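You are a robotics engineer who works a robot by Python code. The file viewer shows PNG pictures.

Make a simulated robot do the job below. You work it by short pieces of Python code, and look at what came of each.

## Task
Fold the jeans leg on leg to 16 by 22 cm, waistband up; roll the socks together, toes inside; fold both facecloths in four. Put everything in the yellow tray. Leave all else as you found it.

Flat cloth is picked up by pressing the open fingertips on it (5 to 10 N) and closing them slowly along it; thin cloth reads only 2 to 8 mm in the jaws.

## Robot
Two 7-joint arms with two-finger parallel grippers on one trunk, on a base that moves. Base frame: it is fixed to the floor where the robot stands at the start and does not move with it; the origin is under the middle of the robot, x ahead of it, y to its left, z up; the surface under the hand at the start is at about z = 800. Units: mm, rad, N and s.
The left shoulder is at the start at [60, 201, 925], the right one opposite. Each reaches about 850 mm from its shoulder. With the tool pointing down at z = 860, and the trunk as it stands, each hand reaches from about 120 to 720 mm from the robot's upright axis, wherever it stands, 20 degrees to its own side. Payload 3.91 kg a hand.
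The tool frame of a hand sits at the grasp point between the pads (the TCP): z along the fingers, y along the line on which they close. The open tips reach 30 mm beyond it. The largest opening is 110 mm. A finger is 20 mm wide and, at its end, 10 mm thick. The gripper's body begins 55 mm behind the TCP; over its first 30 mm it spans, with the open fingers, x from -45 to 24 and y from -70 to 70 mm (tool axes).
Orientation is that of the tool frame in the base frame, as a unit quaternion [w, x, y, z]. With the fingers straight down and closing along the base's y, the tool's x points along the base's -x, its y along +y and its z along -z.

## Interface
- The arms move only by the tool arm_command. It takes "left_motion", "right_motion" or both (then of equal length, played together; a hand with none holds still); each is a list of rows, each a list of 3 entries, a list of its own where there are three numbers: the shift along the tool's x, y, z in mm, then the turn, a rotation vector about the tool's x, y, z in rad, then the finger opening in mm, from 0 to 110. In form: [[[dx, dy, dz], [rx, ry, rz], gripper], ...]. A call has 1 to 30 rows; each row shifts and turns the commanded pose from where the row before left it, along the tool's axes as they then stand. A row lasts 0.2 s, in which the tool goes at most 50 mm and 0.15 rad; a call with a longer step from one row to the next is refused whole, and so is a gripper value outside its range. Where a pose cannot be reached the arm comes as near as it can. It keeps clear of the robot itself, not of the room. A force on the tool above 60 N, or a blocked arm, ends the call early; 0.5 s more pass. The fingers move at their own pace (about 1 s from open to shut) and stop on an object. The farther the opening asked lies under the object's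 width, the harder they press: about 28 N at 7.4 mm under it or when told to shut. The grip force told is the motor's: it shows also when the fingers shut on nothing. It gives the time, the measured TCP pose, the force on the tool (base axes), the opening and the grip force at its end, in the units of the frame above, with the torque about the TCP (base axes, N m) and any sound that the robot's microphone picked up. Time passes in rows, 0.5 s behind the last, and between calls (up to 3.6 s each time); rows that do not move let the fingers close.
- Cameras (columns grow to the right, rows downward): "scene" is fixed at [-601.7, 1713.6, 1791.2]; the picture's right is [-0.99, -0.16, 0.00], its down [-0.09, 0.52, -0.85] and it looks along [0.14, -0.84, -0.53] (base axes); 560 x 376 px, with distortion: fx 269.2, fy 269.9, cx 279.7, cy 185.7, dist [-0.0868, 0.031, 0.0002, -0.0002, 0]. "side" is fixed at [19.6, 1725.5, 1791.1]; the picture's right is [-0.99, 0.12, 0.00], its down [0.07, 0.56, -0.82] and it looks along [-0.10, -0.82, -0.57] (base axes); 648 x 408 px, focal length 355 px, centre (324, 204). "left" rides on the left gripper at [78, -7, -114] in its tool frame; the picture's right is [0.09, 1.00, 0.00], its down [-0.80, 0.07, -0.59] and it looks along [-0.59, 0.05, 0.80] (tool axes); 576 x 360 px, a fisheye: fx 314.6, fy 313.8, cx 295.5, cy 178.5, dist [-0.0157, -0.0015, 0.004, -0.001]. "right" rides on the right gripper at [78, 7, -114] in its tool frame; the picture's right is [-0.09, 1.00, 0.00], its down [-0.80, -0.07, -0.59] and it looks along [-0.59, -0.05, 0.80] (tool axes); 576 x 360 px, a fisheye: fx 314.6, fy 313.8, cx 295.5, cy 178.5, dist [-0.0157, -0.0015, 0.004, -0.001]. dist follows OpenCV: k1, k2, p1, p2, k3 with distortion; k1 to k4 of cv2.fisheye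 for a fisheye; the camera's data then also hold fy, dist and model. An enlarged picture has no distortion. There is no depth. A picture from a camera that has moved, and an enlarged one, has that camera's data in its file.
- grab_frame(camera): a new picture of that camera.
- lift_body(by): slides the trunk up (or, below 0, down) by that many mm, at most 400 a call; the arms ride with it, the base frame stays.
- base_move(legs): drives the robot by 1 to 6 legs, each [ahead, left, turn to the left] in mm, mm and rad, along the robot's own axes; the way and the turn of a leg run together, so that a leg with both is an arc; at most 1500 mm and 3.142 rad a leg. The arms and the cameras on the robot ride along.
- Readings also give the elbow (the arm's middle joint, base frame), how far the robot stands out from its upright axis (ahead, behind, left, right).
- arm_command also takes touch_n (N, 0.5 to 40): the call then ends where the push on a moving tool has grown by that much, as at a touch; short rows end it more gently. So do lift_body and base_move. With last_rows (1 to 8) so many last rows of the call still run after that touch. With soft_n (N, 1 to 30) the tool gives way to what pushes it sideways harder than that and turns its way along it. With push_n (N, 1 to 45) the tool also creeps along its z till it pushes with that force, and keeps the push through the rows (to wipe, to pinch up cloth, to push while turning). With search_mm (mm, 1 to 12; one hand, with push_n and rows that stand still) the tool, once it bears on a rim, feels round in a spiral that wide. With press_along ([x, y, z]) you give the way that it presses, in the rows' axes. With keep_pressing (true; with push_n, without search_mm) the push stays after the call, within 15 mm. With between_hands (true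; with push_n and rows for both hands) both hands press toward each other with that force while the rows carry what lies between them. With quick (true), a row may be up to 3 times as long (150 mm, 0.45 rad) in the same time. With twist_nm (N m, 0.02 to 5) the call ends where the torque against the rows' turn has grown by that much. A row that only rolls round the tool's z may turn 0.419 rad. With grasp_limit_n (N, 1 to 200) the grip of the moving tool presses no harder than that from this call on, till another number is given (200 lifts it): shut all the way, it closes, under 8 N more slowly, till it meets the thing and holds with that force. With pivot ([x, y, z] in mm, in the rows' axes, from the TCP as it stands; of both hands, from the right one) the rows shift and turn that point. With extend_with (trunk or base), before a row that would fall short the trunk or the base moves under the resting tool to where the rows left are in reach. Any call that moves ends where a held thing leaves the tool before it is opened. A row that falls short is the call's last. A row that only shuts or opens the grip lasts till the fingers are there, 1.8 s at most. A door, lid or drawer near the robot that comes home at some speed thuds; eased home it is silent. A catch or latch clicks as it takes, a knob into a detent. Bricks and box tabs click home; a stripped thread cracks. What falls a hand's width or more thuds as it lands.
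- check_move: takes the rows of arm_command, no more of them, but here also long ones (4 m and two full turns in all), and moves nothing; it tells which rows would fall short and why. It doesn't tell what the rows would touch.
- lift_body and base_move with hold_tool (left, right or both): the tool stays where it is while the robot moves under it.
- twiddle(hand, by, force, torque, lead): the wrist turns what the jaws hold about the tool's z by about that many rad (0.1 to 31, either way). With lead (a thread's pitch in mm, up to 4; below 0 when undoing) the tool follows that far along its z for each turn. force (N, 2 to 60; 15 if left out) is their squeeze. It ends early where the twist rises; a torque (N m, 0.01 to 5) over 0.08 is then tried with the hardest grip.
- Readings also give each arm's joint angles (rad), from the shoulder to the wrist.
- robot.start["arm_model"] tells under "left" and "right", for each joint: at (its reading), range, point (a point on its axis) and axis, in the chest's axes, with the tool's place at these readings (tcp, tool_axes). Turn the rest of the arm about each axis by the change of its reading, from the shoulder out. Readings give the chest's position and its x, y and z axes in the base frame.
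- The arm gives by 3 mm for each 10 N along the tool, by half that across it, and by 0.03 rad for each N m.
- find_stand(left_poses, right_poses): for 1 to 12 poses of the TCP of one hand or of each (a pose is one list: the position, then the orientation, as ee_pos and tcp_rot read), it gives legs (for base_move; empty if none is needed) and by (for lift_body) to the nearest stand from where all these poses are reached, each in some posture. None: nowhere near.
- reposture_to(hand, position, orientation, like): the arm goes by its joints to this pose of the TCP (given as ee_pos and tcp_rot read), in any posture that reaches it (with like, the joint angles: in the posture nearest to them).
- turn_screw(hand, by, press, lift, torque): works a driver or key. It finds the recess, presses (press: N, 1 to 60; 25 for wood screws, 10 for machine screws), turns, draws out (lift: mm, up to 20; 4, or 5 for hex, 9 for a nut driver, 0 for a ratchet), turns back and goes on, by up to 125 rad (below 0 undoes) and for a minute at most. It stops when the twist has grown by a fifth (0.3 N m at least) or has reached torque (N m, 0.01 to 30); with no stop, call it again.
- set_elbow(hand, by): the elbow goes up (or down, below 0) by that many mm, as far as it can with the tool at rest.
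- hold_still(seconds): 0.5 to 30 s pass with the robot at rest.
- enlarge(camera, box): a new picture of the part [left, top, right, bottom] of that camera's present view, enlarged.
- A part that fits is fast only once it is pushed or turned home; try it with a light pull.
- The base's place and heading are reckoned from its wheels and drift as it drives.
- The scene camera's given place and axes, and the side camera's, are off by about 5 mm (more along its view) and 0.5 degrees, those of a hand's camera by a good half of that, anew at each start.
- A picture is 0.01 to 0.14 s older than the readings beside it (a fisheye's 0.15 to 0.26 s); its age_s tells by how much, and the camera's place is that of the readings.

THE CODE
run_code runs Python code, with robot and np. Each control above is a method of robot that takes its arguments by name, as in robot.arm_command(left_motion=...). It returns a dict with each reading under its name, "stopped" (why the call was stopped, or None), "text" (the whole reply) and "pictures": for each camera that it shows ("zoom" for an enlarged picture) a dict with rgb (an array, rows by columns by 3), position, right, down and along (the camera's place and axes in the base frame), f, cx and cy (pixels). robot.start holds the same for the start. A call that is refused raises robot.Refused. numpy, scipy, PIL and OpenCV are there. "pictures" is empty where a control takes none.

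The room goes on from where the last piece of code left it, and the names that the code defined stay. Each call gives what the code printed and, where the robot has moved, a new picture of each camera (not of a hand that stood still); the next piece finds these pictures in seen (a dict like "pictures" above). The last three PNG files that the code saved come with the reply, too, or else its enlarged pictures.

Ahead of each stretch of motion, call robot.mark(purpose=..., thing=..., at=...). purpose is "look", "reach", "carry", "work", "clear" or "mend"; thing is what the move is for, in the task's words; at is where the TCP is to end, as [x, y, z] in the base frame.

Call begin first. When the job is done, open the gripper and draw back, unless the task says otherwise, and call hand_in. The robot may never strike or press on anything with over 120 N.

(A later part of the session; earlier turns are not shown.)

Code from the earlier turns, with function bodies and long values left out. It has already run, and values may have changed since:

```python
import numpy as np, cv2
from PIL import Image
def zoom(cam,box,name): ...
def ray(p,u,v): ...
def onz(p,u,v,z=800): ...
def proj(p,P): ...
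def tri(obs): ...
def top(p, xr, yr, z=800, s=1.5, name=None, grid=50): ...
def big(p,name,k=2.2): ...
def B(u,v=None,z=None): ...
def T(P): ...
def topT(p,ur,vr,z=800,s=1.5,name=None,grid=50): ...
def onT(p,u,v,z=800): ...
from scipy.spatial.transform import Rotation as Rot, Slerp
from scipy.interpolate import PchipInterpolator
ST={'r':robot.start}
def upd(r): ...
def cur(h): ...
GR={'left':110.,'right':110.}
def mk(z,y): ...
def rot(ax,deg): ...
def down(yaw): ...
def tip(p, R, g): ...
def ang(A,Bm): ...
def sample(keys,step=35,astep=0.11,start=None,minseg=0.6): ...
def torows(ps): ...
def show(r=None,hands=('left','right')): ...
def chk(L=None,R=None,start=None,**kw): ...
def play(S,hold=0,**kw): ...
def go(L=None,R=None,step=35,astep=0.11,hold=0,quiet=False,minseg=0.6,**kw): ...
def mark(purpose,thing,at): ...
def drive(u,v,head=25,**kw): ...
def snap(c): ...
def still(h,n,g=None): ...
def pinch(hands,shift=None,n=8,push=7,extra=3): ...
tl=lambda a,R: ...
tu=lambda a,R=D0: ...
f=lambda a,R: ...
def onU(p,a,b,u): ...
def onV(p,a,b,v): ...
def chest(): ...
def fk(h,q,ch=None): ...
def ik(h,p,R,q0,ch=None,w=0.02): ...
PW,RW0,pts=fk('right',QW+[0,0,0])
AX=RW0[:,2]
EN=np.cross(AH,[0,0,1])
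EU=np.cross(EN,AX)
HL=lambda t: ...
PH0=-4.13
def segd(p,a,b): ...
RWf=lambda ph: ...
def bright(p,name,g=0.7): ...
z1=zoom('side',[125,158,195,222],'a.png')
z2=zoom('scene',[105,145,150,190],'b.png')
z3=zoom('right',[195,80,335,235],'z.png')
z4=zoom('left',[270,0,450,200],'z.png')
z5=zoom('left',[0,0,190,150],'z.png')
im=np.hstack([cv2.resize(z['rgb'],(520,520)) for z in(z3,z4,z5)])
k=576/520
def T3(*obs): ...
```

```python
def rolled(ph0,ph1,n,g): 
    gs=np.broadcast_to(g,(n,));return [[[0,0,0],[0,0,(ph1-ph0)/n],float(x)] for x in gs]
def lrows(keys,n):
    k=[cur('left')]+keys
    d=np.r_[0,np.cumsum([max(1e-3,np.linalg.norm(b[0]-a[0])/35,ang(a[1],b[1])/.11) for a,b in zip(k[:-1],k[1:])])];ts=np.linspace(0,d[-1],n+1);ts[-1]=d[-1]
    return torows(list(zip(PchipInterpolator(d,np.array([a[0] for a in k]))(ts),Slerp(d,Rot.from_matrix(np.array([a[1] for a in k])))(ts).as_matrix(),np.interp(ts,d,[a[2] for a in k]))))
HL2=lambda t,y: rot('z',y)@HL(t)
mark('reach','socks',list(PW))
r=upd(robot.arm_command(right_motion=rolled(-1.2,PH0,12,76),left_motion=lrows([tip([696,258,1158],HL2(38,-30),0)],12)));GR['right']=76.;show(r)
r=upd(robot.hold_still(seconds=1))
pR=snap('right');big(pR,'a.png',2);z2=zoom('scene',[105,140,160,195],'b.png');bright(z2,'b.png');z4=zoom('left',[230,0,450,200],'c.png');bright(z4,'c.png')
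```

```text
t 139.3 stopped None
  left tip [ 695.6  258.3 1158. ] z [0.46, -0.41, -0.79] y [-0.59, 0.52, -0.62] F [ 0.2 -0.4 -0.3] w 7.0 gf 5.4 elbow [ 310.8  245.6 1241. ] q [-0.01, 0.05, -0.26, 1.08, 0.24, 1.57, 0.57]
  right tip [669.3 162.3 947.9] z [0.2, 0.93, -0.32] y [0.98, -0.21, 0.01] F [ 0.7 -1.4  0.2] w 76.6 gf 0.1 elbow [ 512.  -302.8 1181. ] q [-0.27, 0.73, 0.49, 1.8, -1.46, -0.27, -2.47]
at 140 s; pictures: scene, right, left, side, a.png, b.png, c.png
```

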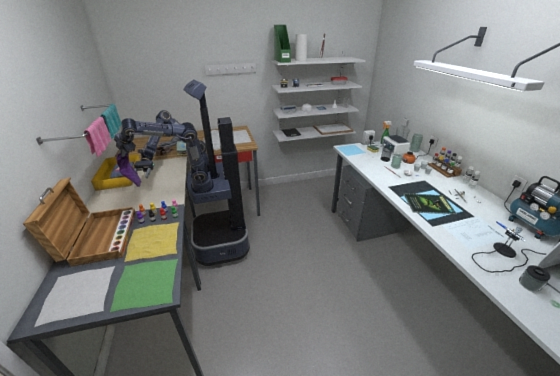

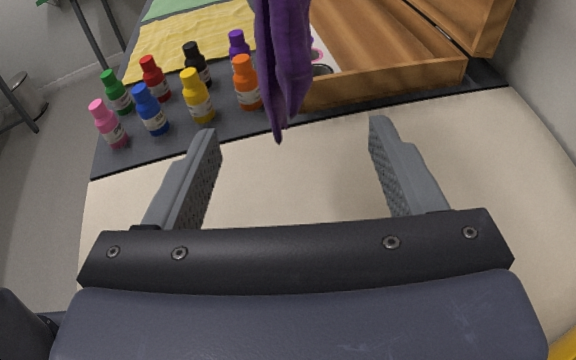

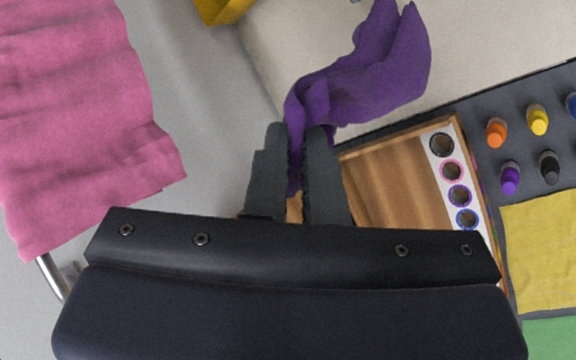

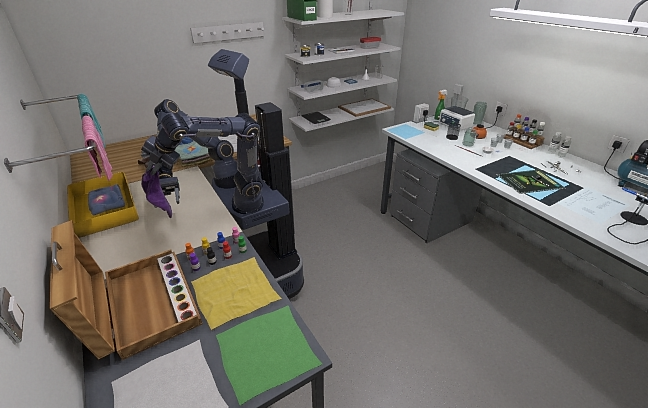

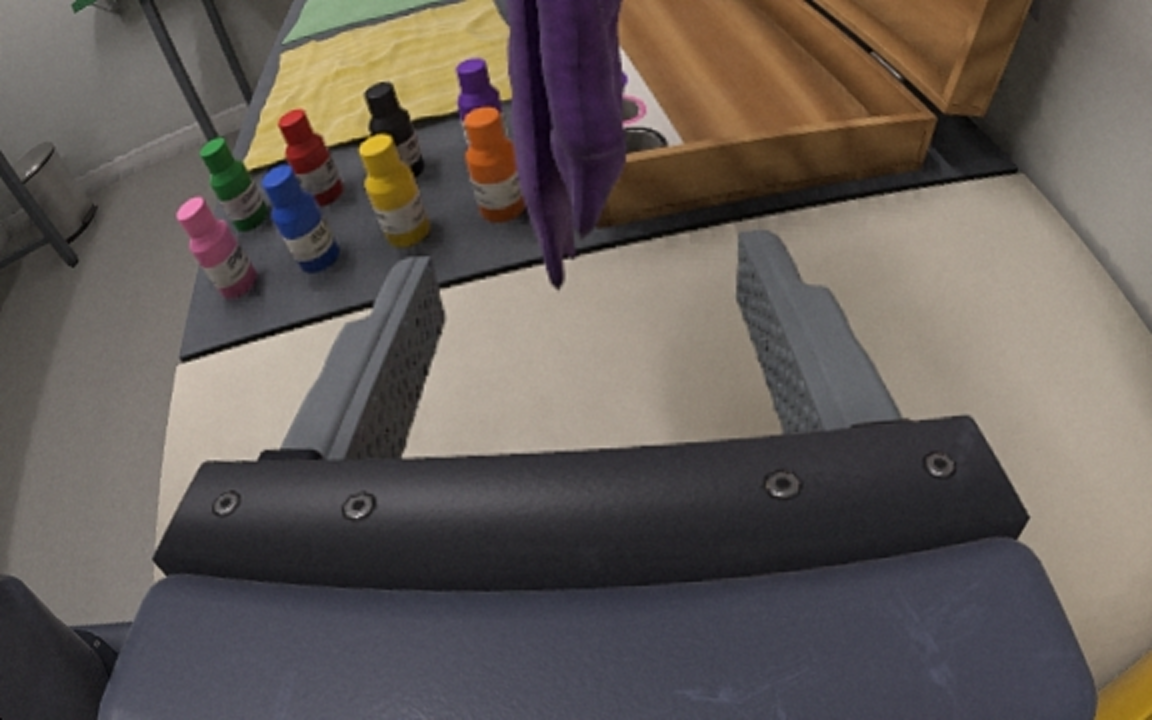

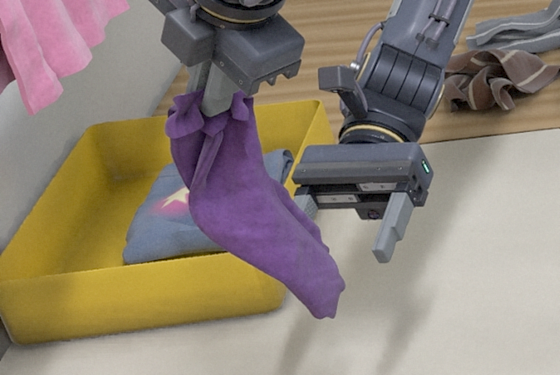

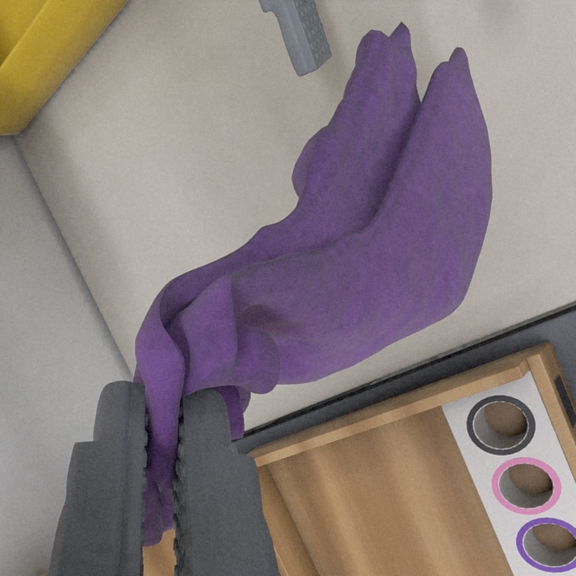

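```python
print([l for l in ST['r']['text'].split('\n') if 'allow' in l])
r=robot.check_move(right_motion=[[[0,0,0],[0,0,0.35],76]]*30);print(r['text'])
z3=zoom('right',[220,0,350,160],'z.png');bright(z3,'a.png')
print('A tip',T3((pR,279,144),(z2,335,318)),T3((pR,279,144),(z4,459,48)),T3((pR,279,144),(z4,444,63)))
print('B',T3((pR,291,119),(z4,403,23)),T3((pR,291,119),(z4,372,31)))
for nm,a in [('A lobe',(459,48)),('A mid out',(492,190)),('A heel side',(465,300)),('B tip',(403,23)),('B lobe',(372,31)),('B bump',(295,185))]:
    print(nm,[onT(z4,*a,z).round(0).tolist() for z in(920,940,960,1000)])
```

```text
[]
right hand would fall short: row 29, 30 (row 29: joint 5, 7 at its end (1 is at the shoulder); short by 2.0 mm and 0.122 rad; another posture of the arm reaches the last pose; with extend_with the robot looks for a place from which the rows are in reach)
A tip ([659.0, 198.0, 903.0], [4.4, 4.4]) ([664.0, 181.0, 925.0], [2.1, 2.1]) ([667.0, 182.0, 925.0], [5.7, 5.7])
B ([671.0, 167.0, 957.0], [1.8, 1.8]) ([675.0, 163.0, 963.0], [7.0, 7.0])
A lobe [[667.0, 180.0, 920.0], [662.0, 184.0, 940.0], [657.0, 189.0, 960.0], [648.0, 197.0, 1000.0]]
A mid out [[676.0, 240.0, 920.0], [670.0, 241.0, 940.0], [665.0, 241.0, 960.0], [654.0, 243.0, 1000.0]]
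A heel side [[704.0, 280.0, 920.0], [697.0, 279.0, 940.0], [690.0, 277.0, 960.0], [676.0, 274.0, 1000.0]]
B tip [[683.0, 157.0, 920.0], [678.0, 162.0, 940.0], [672.0, 168.0, 960.0], [660.0, 179.0, 1000.0]]
B lobe [[696.0, 151.0, 920.0], [690.0, 157.0, 940.0], [683.0, 163.0, 960.0], [670.0, 174.0, 1000.0]]
B bump [[760.0, 187.0, 920.0], [750.0, 191.0, 940.0], [740.0, 195.0, 960.0], [719.0, 202.0, 1000.0]]
at 140 s; pictures: scene, side, z.png, a.png
```

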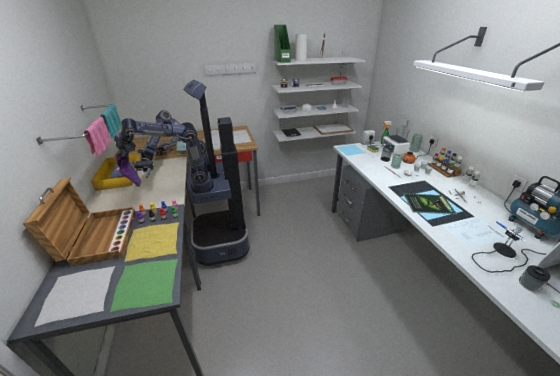

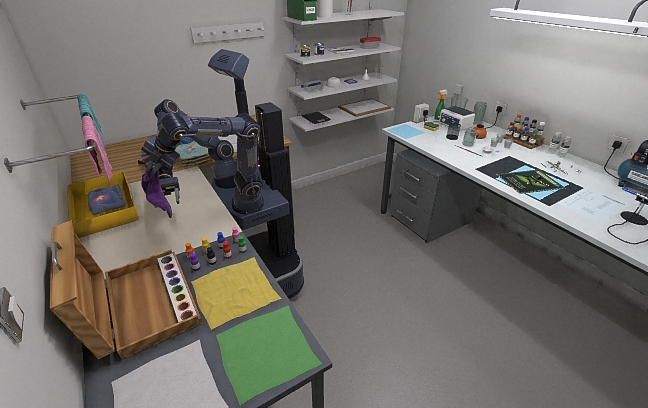

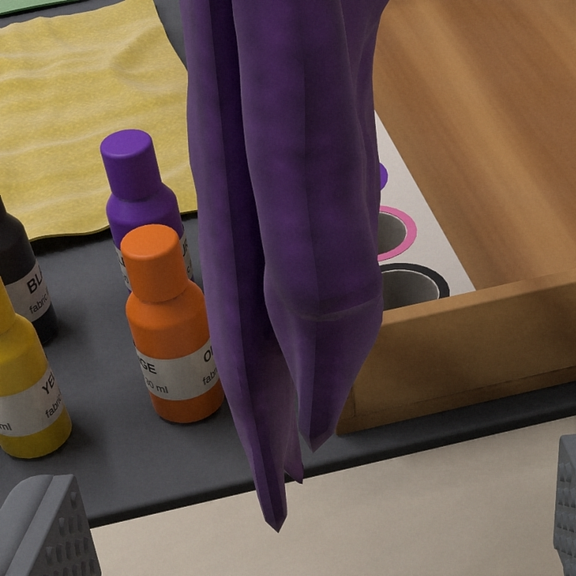

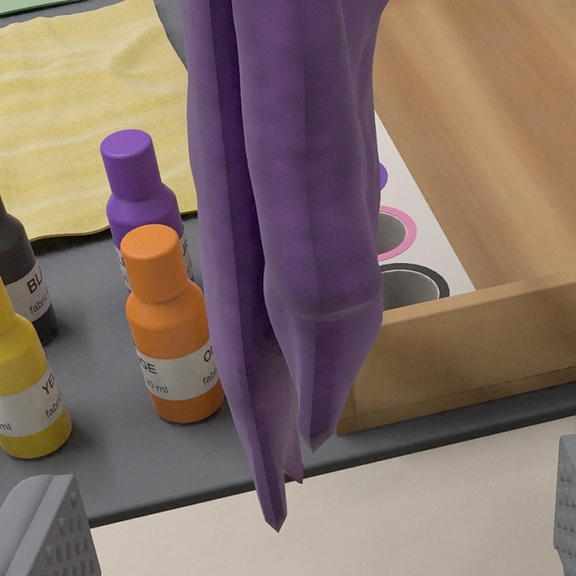

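```python
mark('carry','socks',[667,193,1173])
r=go(L=[tip([681,182,1149],HL2(38,-30),0)],step=13,hold=3)
pR=snap('right');bright(pR,'z.png');big(pR,'a.png',2);z2=zoom('scene',[115,135,165,185],'b.png');bright(z2,'b.png');z4=zoom('left',[260,0,460,190],'c.png');bright(z4,'c.png')
```

```text
t 142.4 stopped None
  left tip [ 680.7  181.5 1149.3] z [0.45, -0.42, -0.79] y [-0.58, 0.53, -0.61] F [ 0.7  0.  -0.4] w 7.0 gf 5.4 elbow [ 276.9  248.3 1240. ] q [-0.14, -0.06, -0.12, 1.3, 0.11, 1.42, 0.77]
at 143 s; pictures: scene, left, side, a.png, b.png, c.png
```

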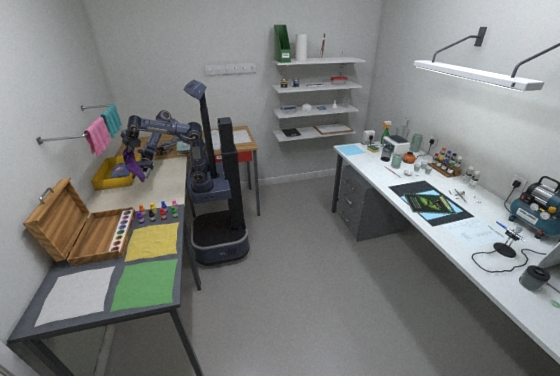

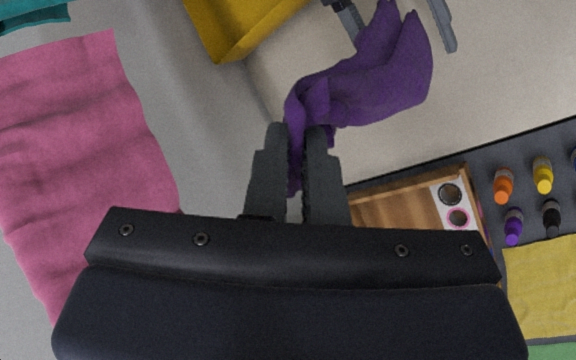

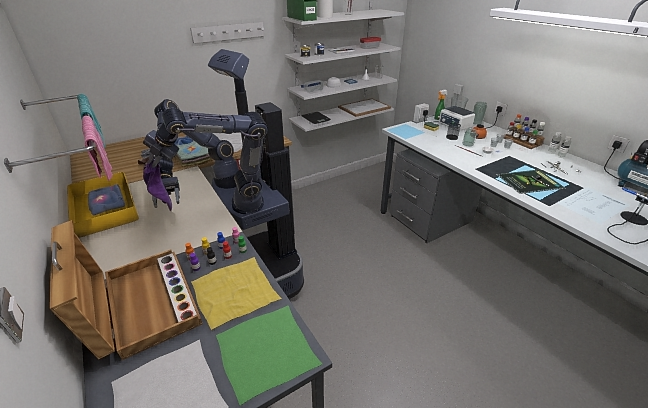

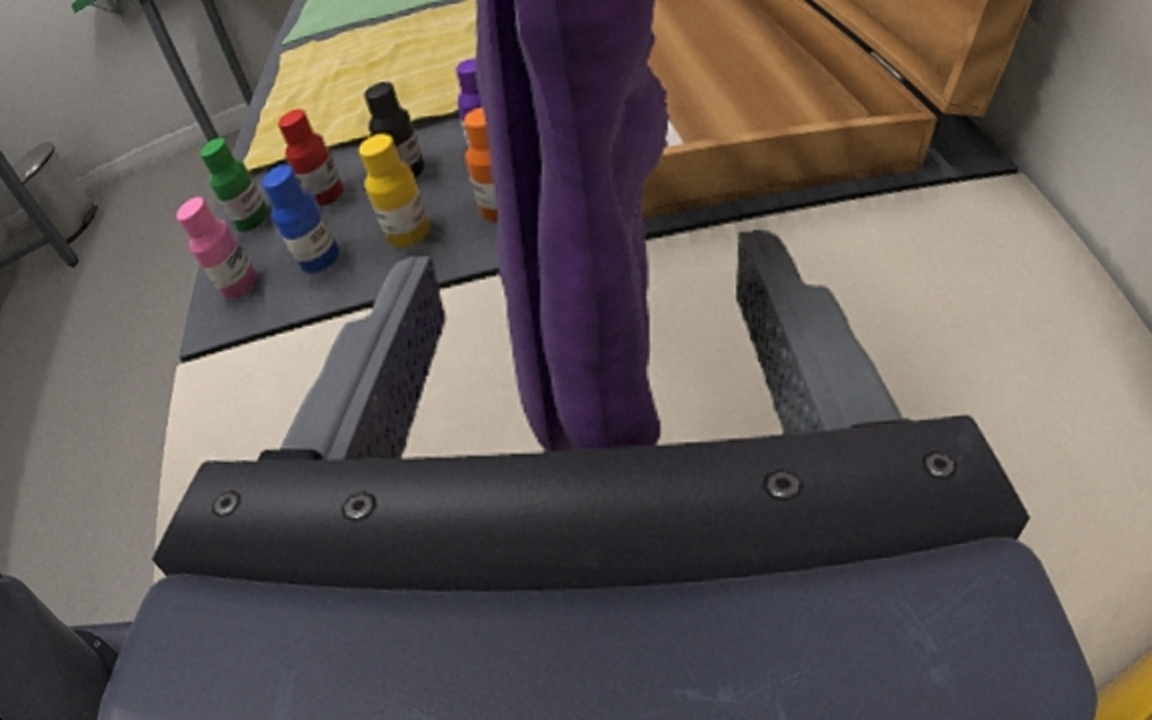

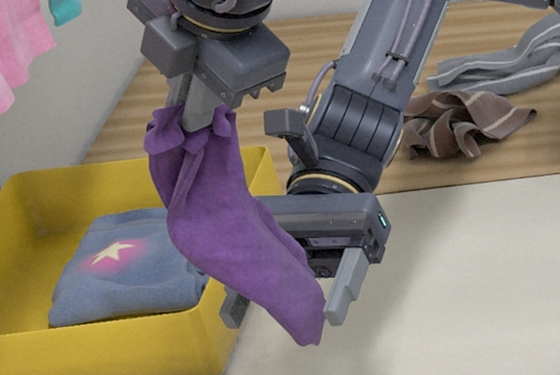

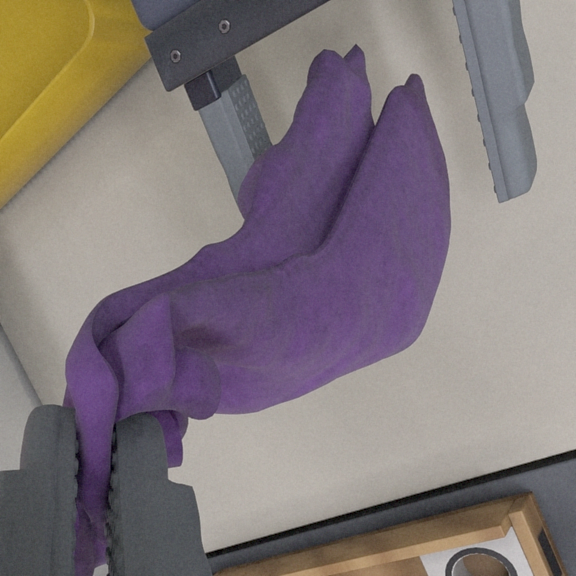

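```python
mark('reach','socks',list(PW))
rr=[[[0,0,0],[0,0,0],g] for g in(70,62,50,38,26,14,0,0,0,0,0)]
lr=lrows([tip([680,173,1146],HL2(38,-30),0)],3)+still('left',8)
r=upd(robot.arm_command(right_motion=rr,left_motion=lr));GR['right']=0.;show(r)
pR=snap('right');big(pR,'a.png',2);z2=zoom('scene',[115,135,165,185],'b.png');bright(z2,'b.png');z4=zoom('left',[260,0,460,190],'c.png');bright(z4,'c.png')
```

```text
t 151.6 stopped None
  left tip [ 680.3  172.9 1146.1] z [0.46, -0.41, -0.79] y [-0.58, 0.53, -0.62] F [ 0.2 -0.2 -0.5] w 7.0 gf 5.8 elbow [ 272.8  249.  1240. ] q [-0.15, -0.07, -0.11, 1.33, 0.09, 1.39, 0.79]
  right tip [668.7 162.3 947.7] z [0.2, 0.93, -0.32] y [0.98, -0.21, 0.0] F [ 0.3 -1.2 -0.3] w 4.8 gf 5.3 elbow [ 512.  -302.8 1181. ] q [-0.27, 0.73, 0.49, 1.8, -1.46, -0.27, -2.47]
at 152 s; pictures: scene, right, left, side, a.png, b.png, c.png
```

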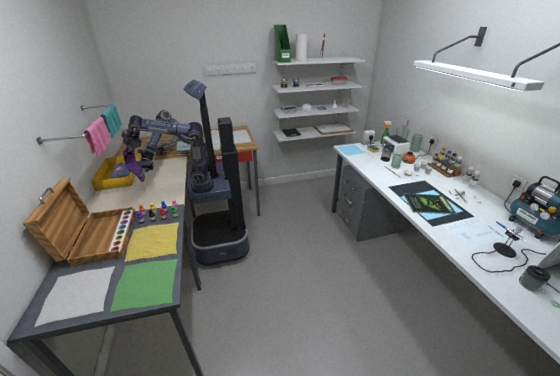

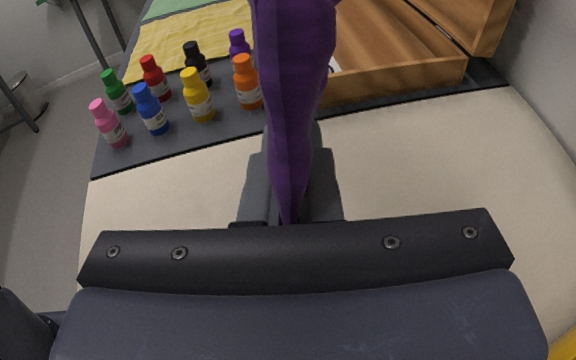

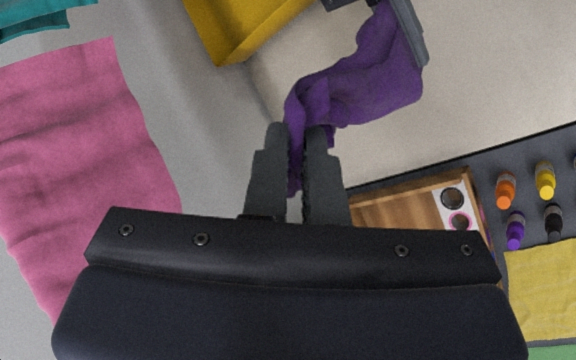

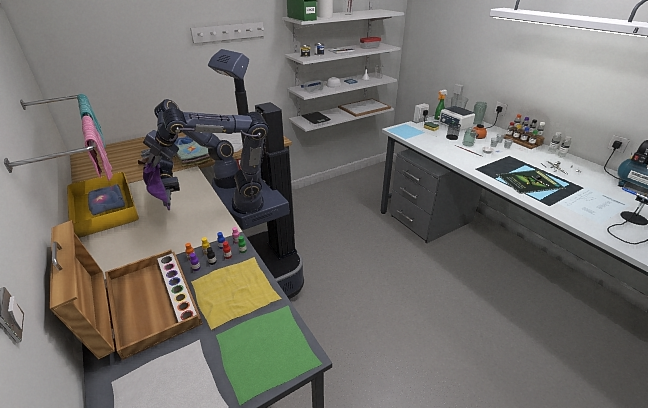

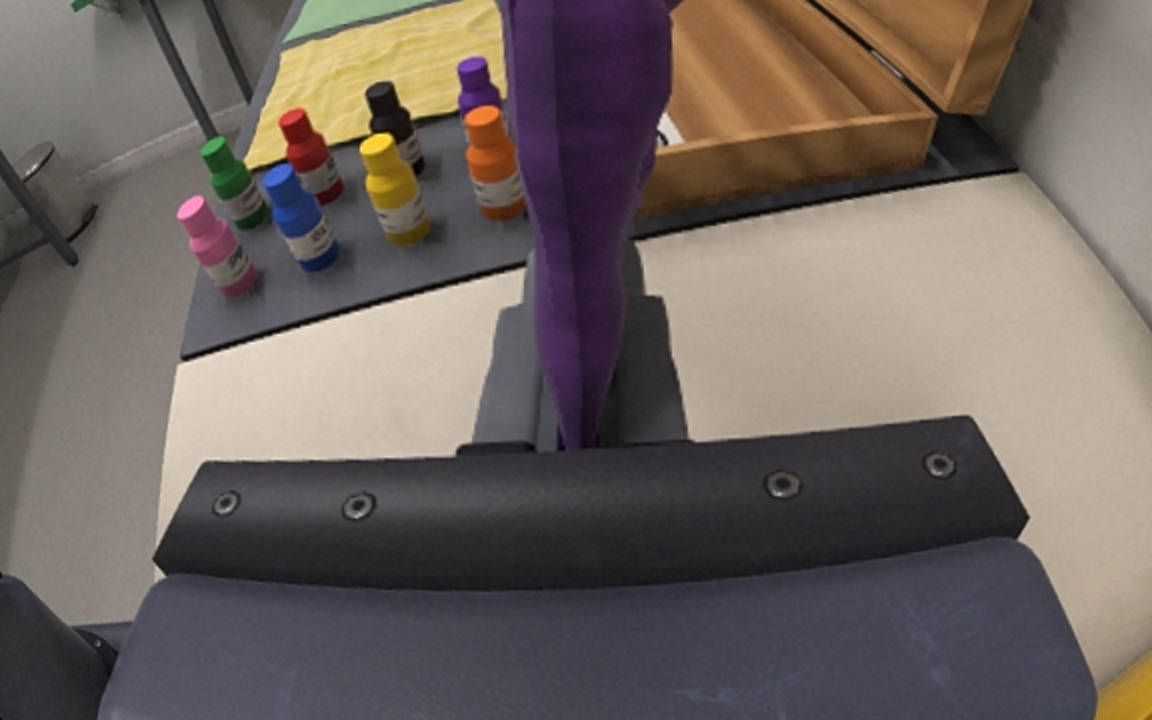

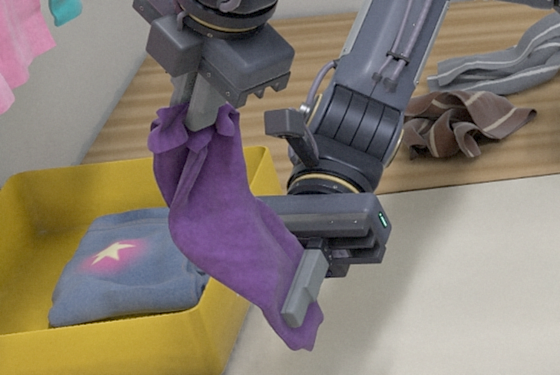

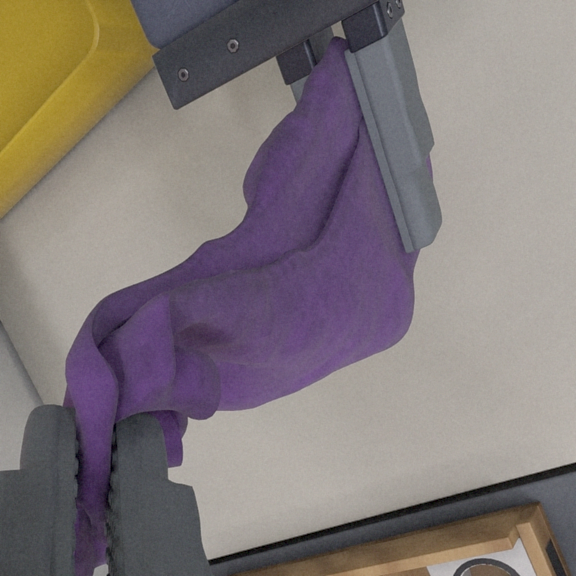

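```python
PT=PW+30*AX
def sen(s,e,n): return PT+s*AX+e*EU+n*EN
def tosen(p): d=np.array(p)-PT;return np.array([d@AX,d@EU,d@EN])
def ltip():
    p,R,_=cur('left');return p+30*R[:,2]
def lsched(poses):  # one pose per row
    return torows([cur('left')]+poses)
mark('work','socks',list(PW))
n=14;e0=205
W=lambda th: np.interp(th,[0,90,180,270,360,450,540],[0,13,43,74,106,143,182])
s0,e_,n0=tosen(ltip());print(s0,e_,n0)
ps_=[]
for i in range(1,n+1):
    k=i/n;th=180*k
    ps_.append(tip(sen(s0+(-44-s0)*k,min(e_+3*i,e0-W(th)),n0+(16-n0)*k),HL2(38-4*k,-30+22*k),0))
r=upd(robot.arm_command(right_motion=rolled(0,np.pi,n,0),left_motion=lsched(ps_)));show(r);print(tosen(ltip()))
z2=zoom('scene',[115,135,165,185],'b.png');bright(z2,'b.png');z4=zoom('left',[220,0,440,200],'c.png');bright(z4,'c.png');z1=zoom('side',[130,155,195,220],'a.png');bright(z1,'a.png')
```

```text
-50.125399434583024 191.55710846565984 9.23595304222183
t 155.6 stopped None
  left tip [ 686.1  168.4 1115.6] z [0.52, -0.19, -0.83] y [-0.78, 0.28, -0.56] F [ 0.2 -0.3 -1.1] w 7.0 gf 5.2 elbow [ 260.2  250.5 1238. ] q [-0.18, -0.1, 0.03, 1.5, -0.22, 1.23, 1.34]
  right tip [669.6 161.5 948.1] z [0.21, 0.92, -0.32] y [-0.98, 0.21, -0.01] F [ 0.4 -1.1  1.2] w 4.8 gf 5.4 elbow [ 533.7 -325.  1158. ] q [-0.13, 0.79, 0.7, 1.8, -1.48, -0.14, 0.61]
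[-43.6 161.6  15.8]
at 156 s; pictures: scene, right, left, side, b.png, c.png, a.png
```

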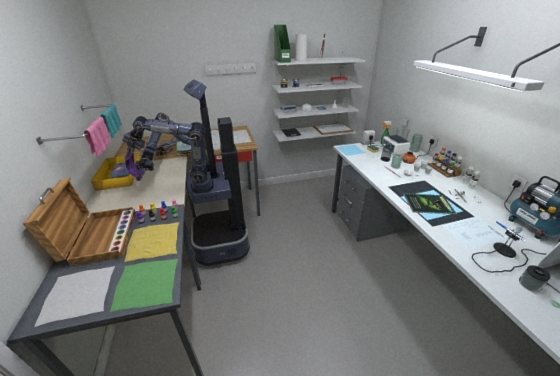

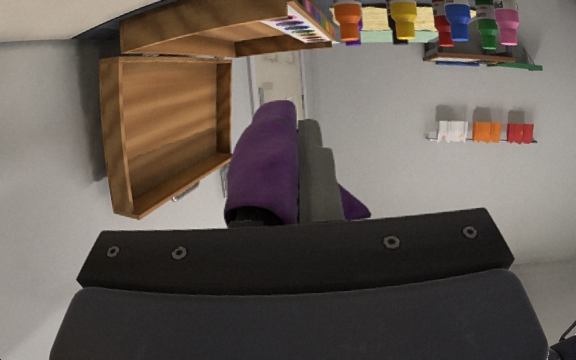

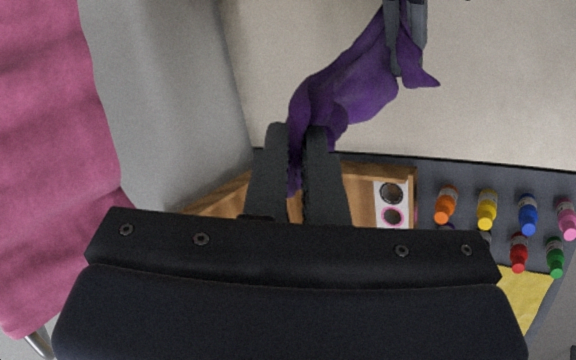

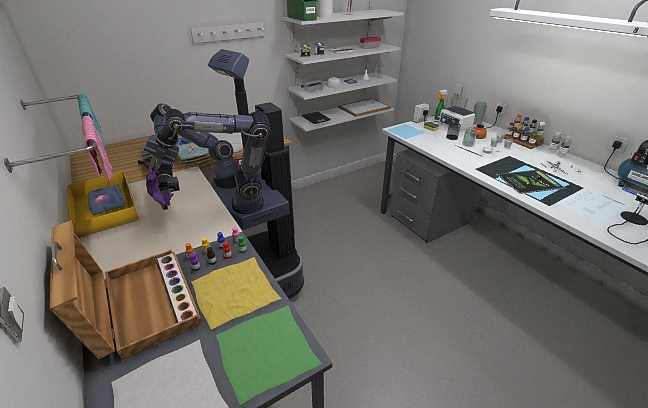

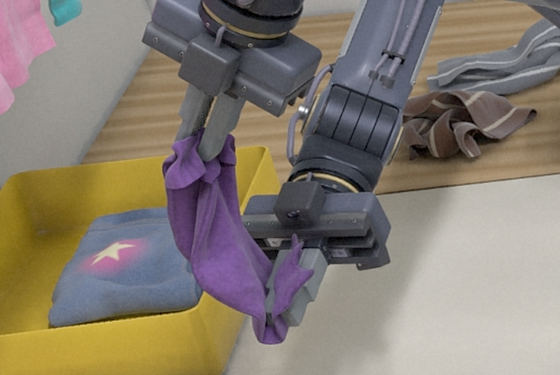

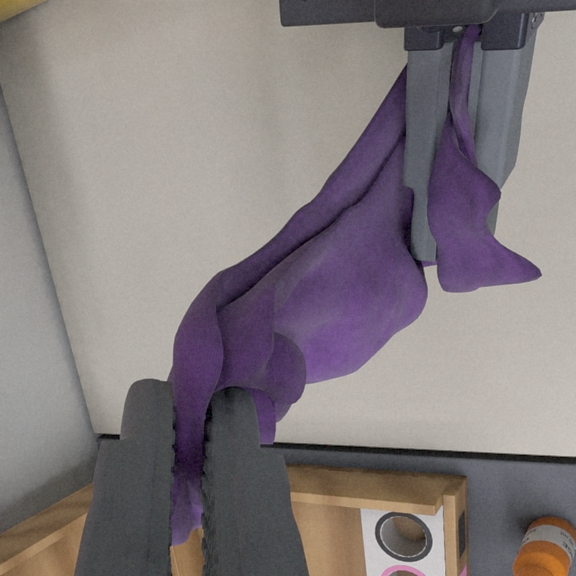

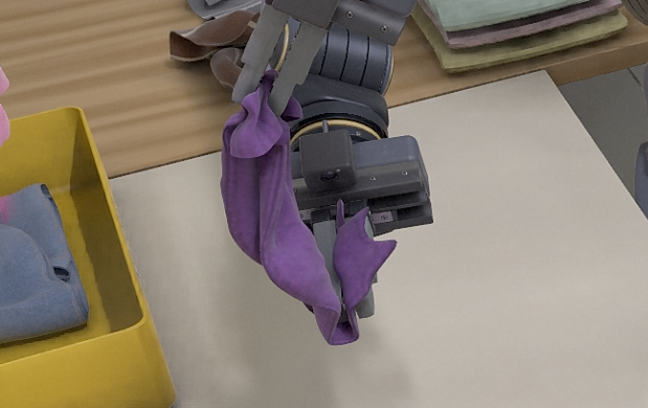

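```python
n=14;s0,e_,n0=tosen(ltip());ps_=[]
for i in range(1,n+1):
    k=i/n;th=180+180*k
    ps_.append(tip(sen(s0+(-50-s0)*k,e0-1-W(th),n0+(22-n0)*k),HL2(34-6*k,-8+8*k),0))
c=robot.check_move(right_motion=rolled(0,np.pi,n,0),left_motion=lsched(ps_));print(c['text'])
if 'every row' in c['text']:
    r=upd(robot.arm_command(right_motion=rolled(0,np.pi,n,0),left_motion=lsched(ps_)));show(r);print(tosen(ltip()))
    z2=zoom('scene',[115,140,165,190],'b.png');bright(z2,'b.png');z4=zoom('left',[220,0,440,200],'c.png');bright(z4,'c.png');z1=zoom('side',[130,160,195,220],'a.png');bright(z1,'a.png')
```

```text
every row is in reach
t 159.1 stopped None
  left tip [ 686.3  141.2 1056.5] z [0.46, -0.1, -0.88] y [-0.86, 0.19, -0.47] F [ 0.5 -1.2 -2.3] w 7.0 gf 5.5 elbow [ 277.3  249.2 1241. ] q [-0.19, -0.05, 0.1, 1.64, -0.37, 1.16, 1.64]
  right tip [669.4 161.5 948.1] z [0.2, 0.93, -0.32] y [0.98, -0.21, 0.0] F [ 0.1 -0.9  2. ] w 4.8 gf 5.4 elbow [ 557.5 -344.9 1124. ] q [-0.0, 0.89, 0.9, 1.8, -0.75, -0.0, 2.91]
[-50.   97.1  21.8]
at 160 s; pictures: scene, right, left, side, b.png, c.png, a.png
```

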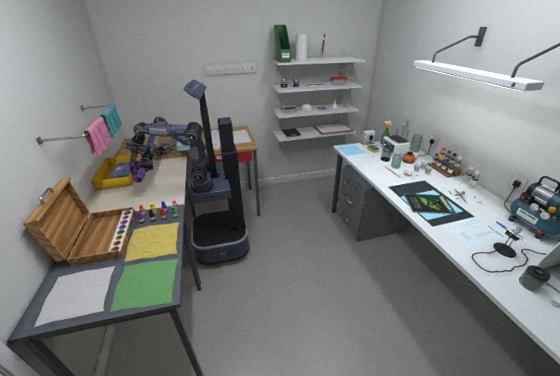

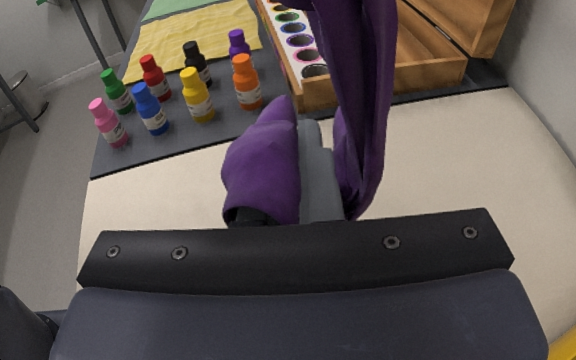

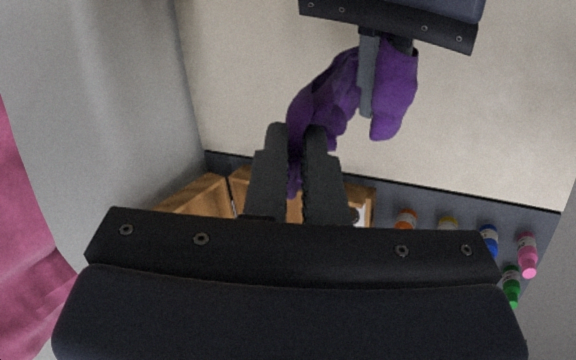

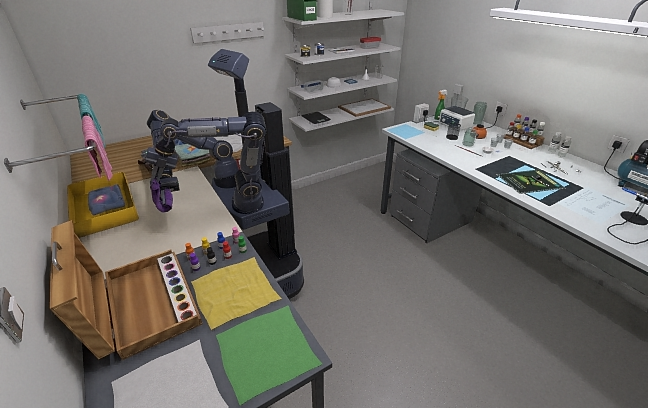

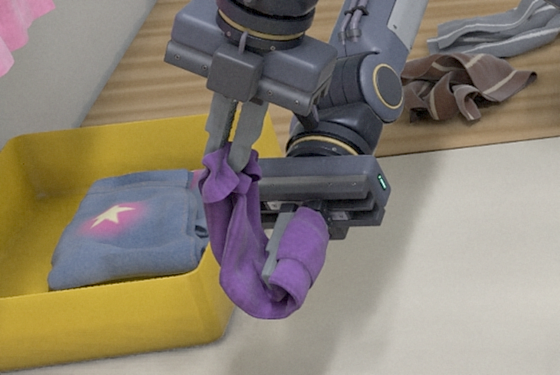

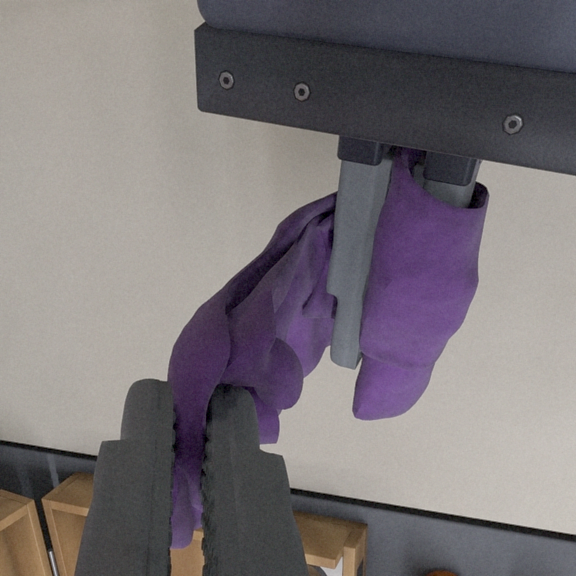

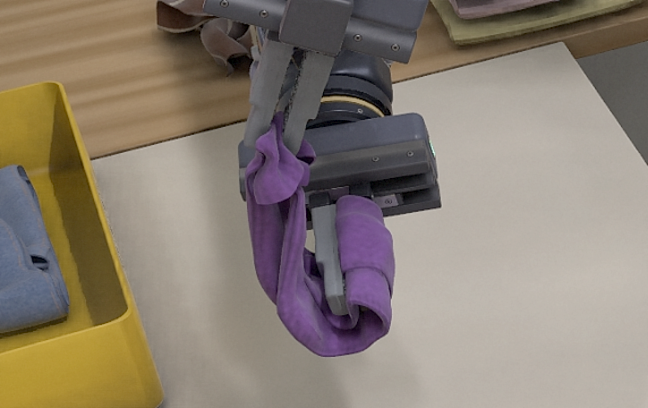

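```python
RH=np.stack([-AX,np.cross(-EU,-AX),-EU],1);print(RH.round(2).T.tolist(),np.linalg.det(RH))
n=13;s0,e_,n0=tosen(ltip());sl=Slerp([0,1],Rot.from_matrix([cur('left')[1],RH]));ps_=[]
for i in range(1,n+1):
    k=i/n;be=np.radians(86*k);l=96-0.42*(70*k+86*k);rr_=22+7*k
    ps_.append(tip(sen(s0+(-34-s0)*min(1,1.4*k),rr_*np.sin(be)+l*np.cos(be),rr_*np.cos(be)-l*np.sin(be)),sl(k).as_matrix(),0))
more=[tip(sen(-32,38,-5),RH,74),tip(sen(-32,-12,0),RH,74),tip(sen(-32,-12,0),RH,40)]
c=robot.check_move(right_motion=rolled(0,np.radians(70),n,0)+still('right',3),left_motion=lsched(ps_+more));print(c['text'])
if 'every row' in c['text']:
    r=upd(robot.arm_command(right_motion=rolled(0,np.radians(70),n,0),left_motion=lsched(ps_)));show(r);print(tosen(ltip()))
    z2=zoom('scene',[120,145,165,190],'b.png');bright(z2,'b.png');z4=zoom('left',[200,0,420,200],'c.png');bright(z4,'c.png');z1=zoom('side',[135,168,195,220],'a.png');bright(z1,'a.png')
```

```text
[[-0.2, -0.93, 0.32], [-0.98, 0.21, -0.0], [-0.07, -0.31, -0.95]] 1.0000196375965928
every row is in reach
t 162.6 stopped None
  left tip [636.6 146.1 990.1] z [-0.06, -0.31, -0.95] y [-0.98, 0.21, -0.0] F [ 2.4 -0.9  0.5] w 7.0 gf 5.5 elbow [ 339.2  242.4 1241. ] q [-0.07, 0.13, -0.03, 1.54, -0.03, 1.53, 1.41]
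  right tip [669.  162.2 948.4] z [0.2, 0.93, -0.32] y [0.28, -0.37, -0.89] F [-2.4 -1.   0.4] w 4.8 gf 4.5 elbow [ 557.5 -344.9 1124. ] q [-0.0, 0.89, 0.9, 1.8, 0.35, -0.0, 3.03]
[-34.4  32.3 -27.9]
at 163 s; pictures: scene, right, left, side, b.png, c.png, a.png
```

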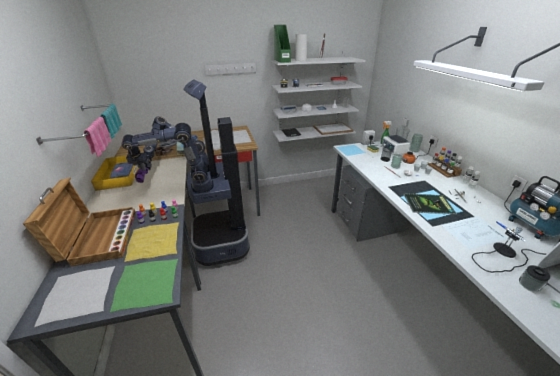

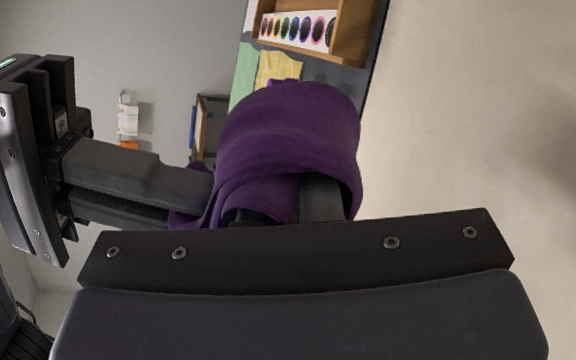

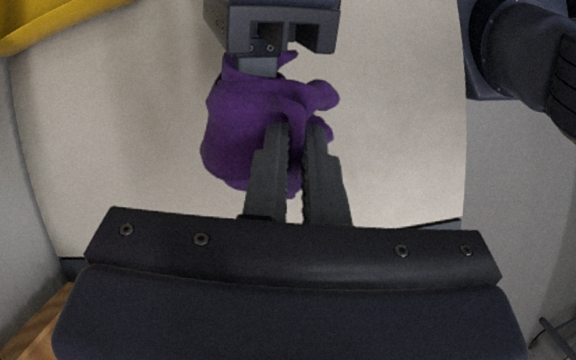

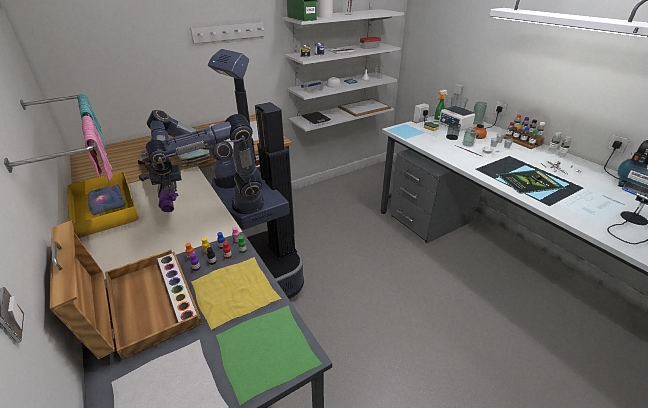

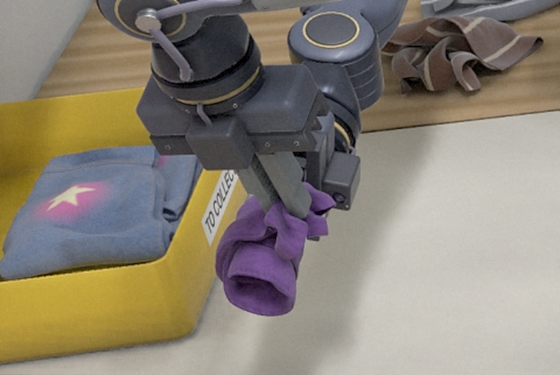

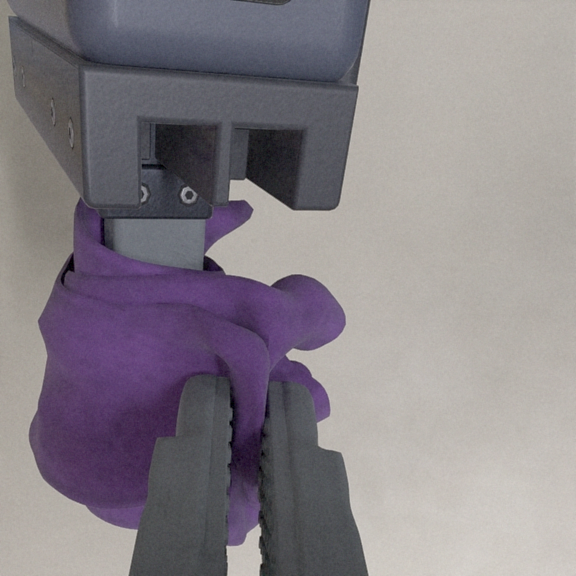

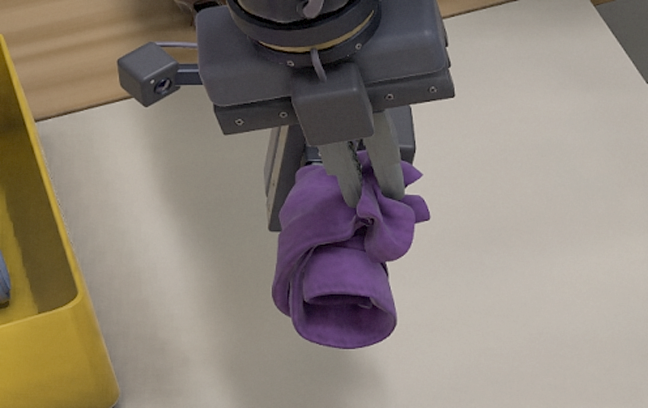

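```python
r=go(L=[tip(sen(-34,30,-34),RH,0),tip(sen(-34,34,-42),RH,24),tip(sen(-33,46,-30),RH,60),tip(sen(-32,44,-6),RH,78)],step=8,minseg=2);print(tosen(ltip()))
z2=zoom('scene',[120,145,165,190],'b.png');bright(z2,'b.png');z4=zoom('left',[190,0,410,200],'c.png');bright(z4,'c.png');z1=zoom('side',[135,168,195,220],'a.png');bright(z1,'a.png')
```

```text
t 166.3 stopped None
  left tip [658.8 147.3 999.4] z [-0.07, -0.31, -0.95] y [-0.98, 0.21, 0.0] F [ 0.2 -0.4  0.1] w 78.2 gf 0.1 elbow [ 361.7  238.5 1238. ] q [-0.08, 0.2, -0.03, 1.44, -0.03, 1.57, 1.42]
[-31.8  43.1  -6.4]
at 167 s; pictures: scene, left, side, b.png, c.png, a.png
```

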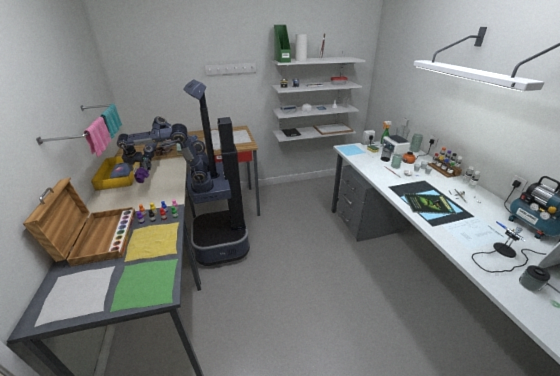

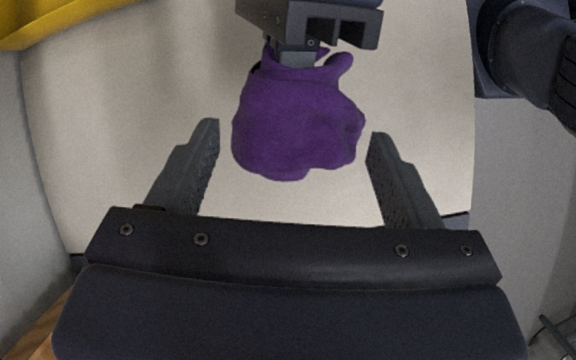

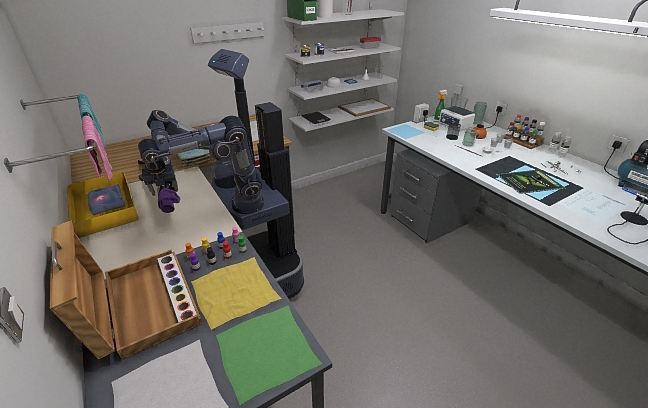

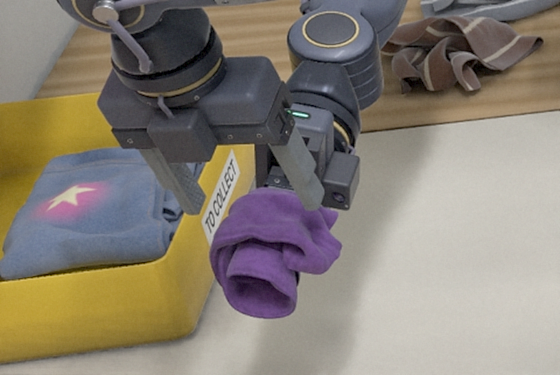

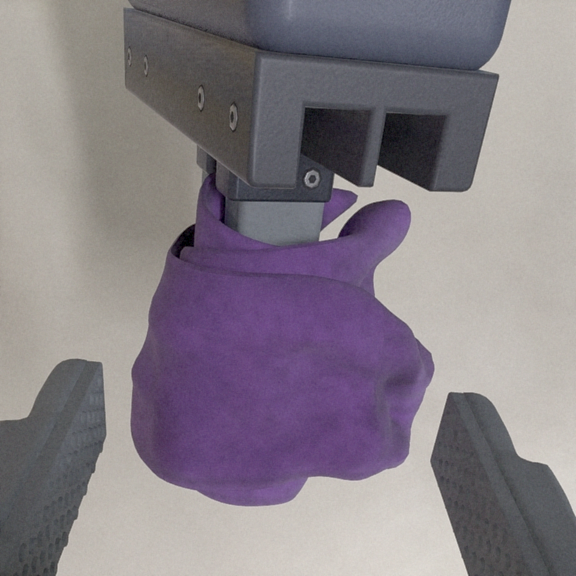

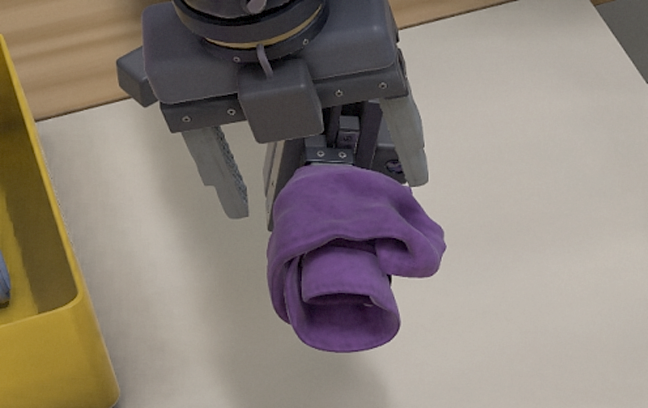

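```python
RH2=rot(EN,-10)@RH;print(RH2[:,2].round(2).tolist(),RH2[:,2]@AX)
if RH2[:,2]@AX>0: RH2=rot(EN,10)@RH
mark('reach','socks',list(sen(-30,16,0)))
ps_=[tip(sen(-32,44-3*i,-6-1.5*i),Slerp([0,1],Rot.from_matrix([RH,RH2]))(i/4).as_matrix(),78+3*i) for i in range(1,5)]
ps_+=[tip(sen(-33,e,-12),RH2,90) for e in(20,8,-4,-14)]
rr=rolled(0,np.radians(-42),4,0)+still('right',4)
c=robot.check_move(right_motion=rr,left_motion=lsched(ps_));print(c['text'])
if 'every row' in c['text']:
    r=upd(robot.arm_command(right_motion=rr,left_motion=lsched(ps_)));GR['left']=90.;show(r);print(tosen(ltip()))
    z2=zoom('scene',[120,145,165,190],'b.png');bright(z2,'b.png');z4=zoom('left',[170,0,420,230],'c.png');bright(z4,'c.png');z1=zoom('side',[135,168,195,220],'a.png');bright(z1,'a.png')
```

```text
[-0.1, -0.47, -0.88] -0.17364988267499085
every row is in reach
t 168.9 stopped None
  left tip [649.  130.  946.6] z [-0.1, -0.46, -0.88] y [-0.98, 0.21, -0.0] F [ 0.6 -0.1  0.1] w 90.2 gf 0.0 elbow [ 367.8  244.5 1235. ] q [0.01, 0.22, -0.06, 1.6, 0.14, 1.43, 1.28]
  right tip [669.4 162.  948.1] z [0.2, 0.93, -0.32] y [0.83, -0.33, -0.44] F [ 0.1 -0.9 -0.2] w 4.9 gf 5.2 elbow [ 558.4 -345.3 1123. ] q [0.0, 0.9, 0.9, 1.8, 0.02, 0.0, 2.62]
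[-33.  -13.  -12.4]
at 169 s; pictures: scene, right, left, side, b.png, c.png, a.png
```

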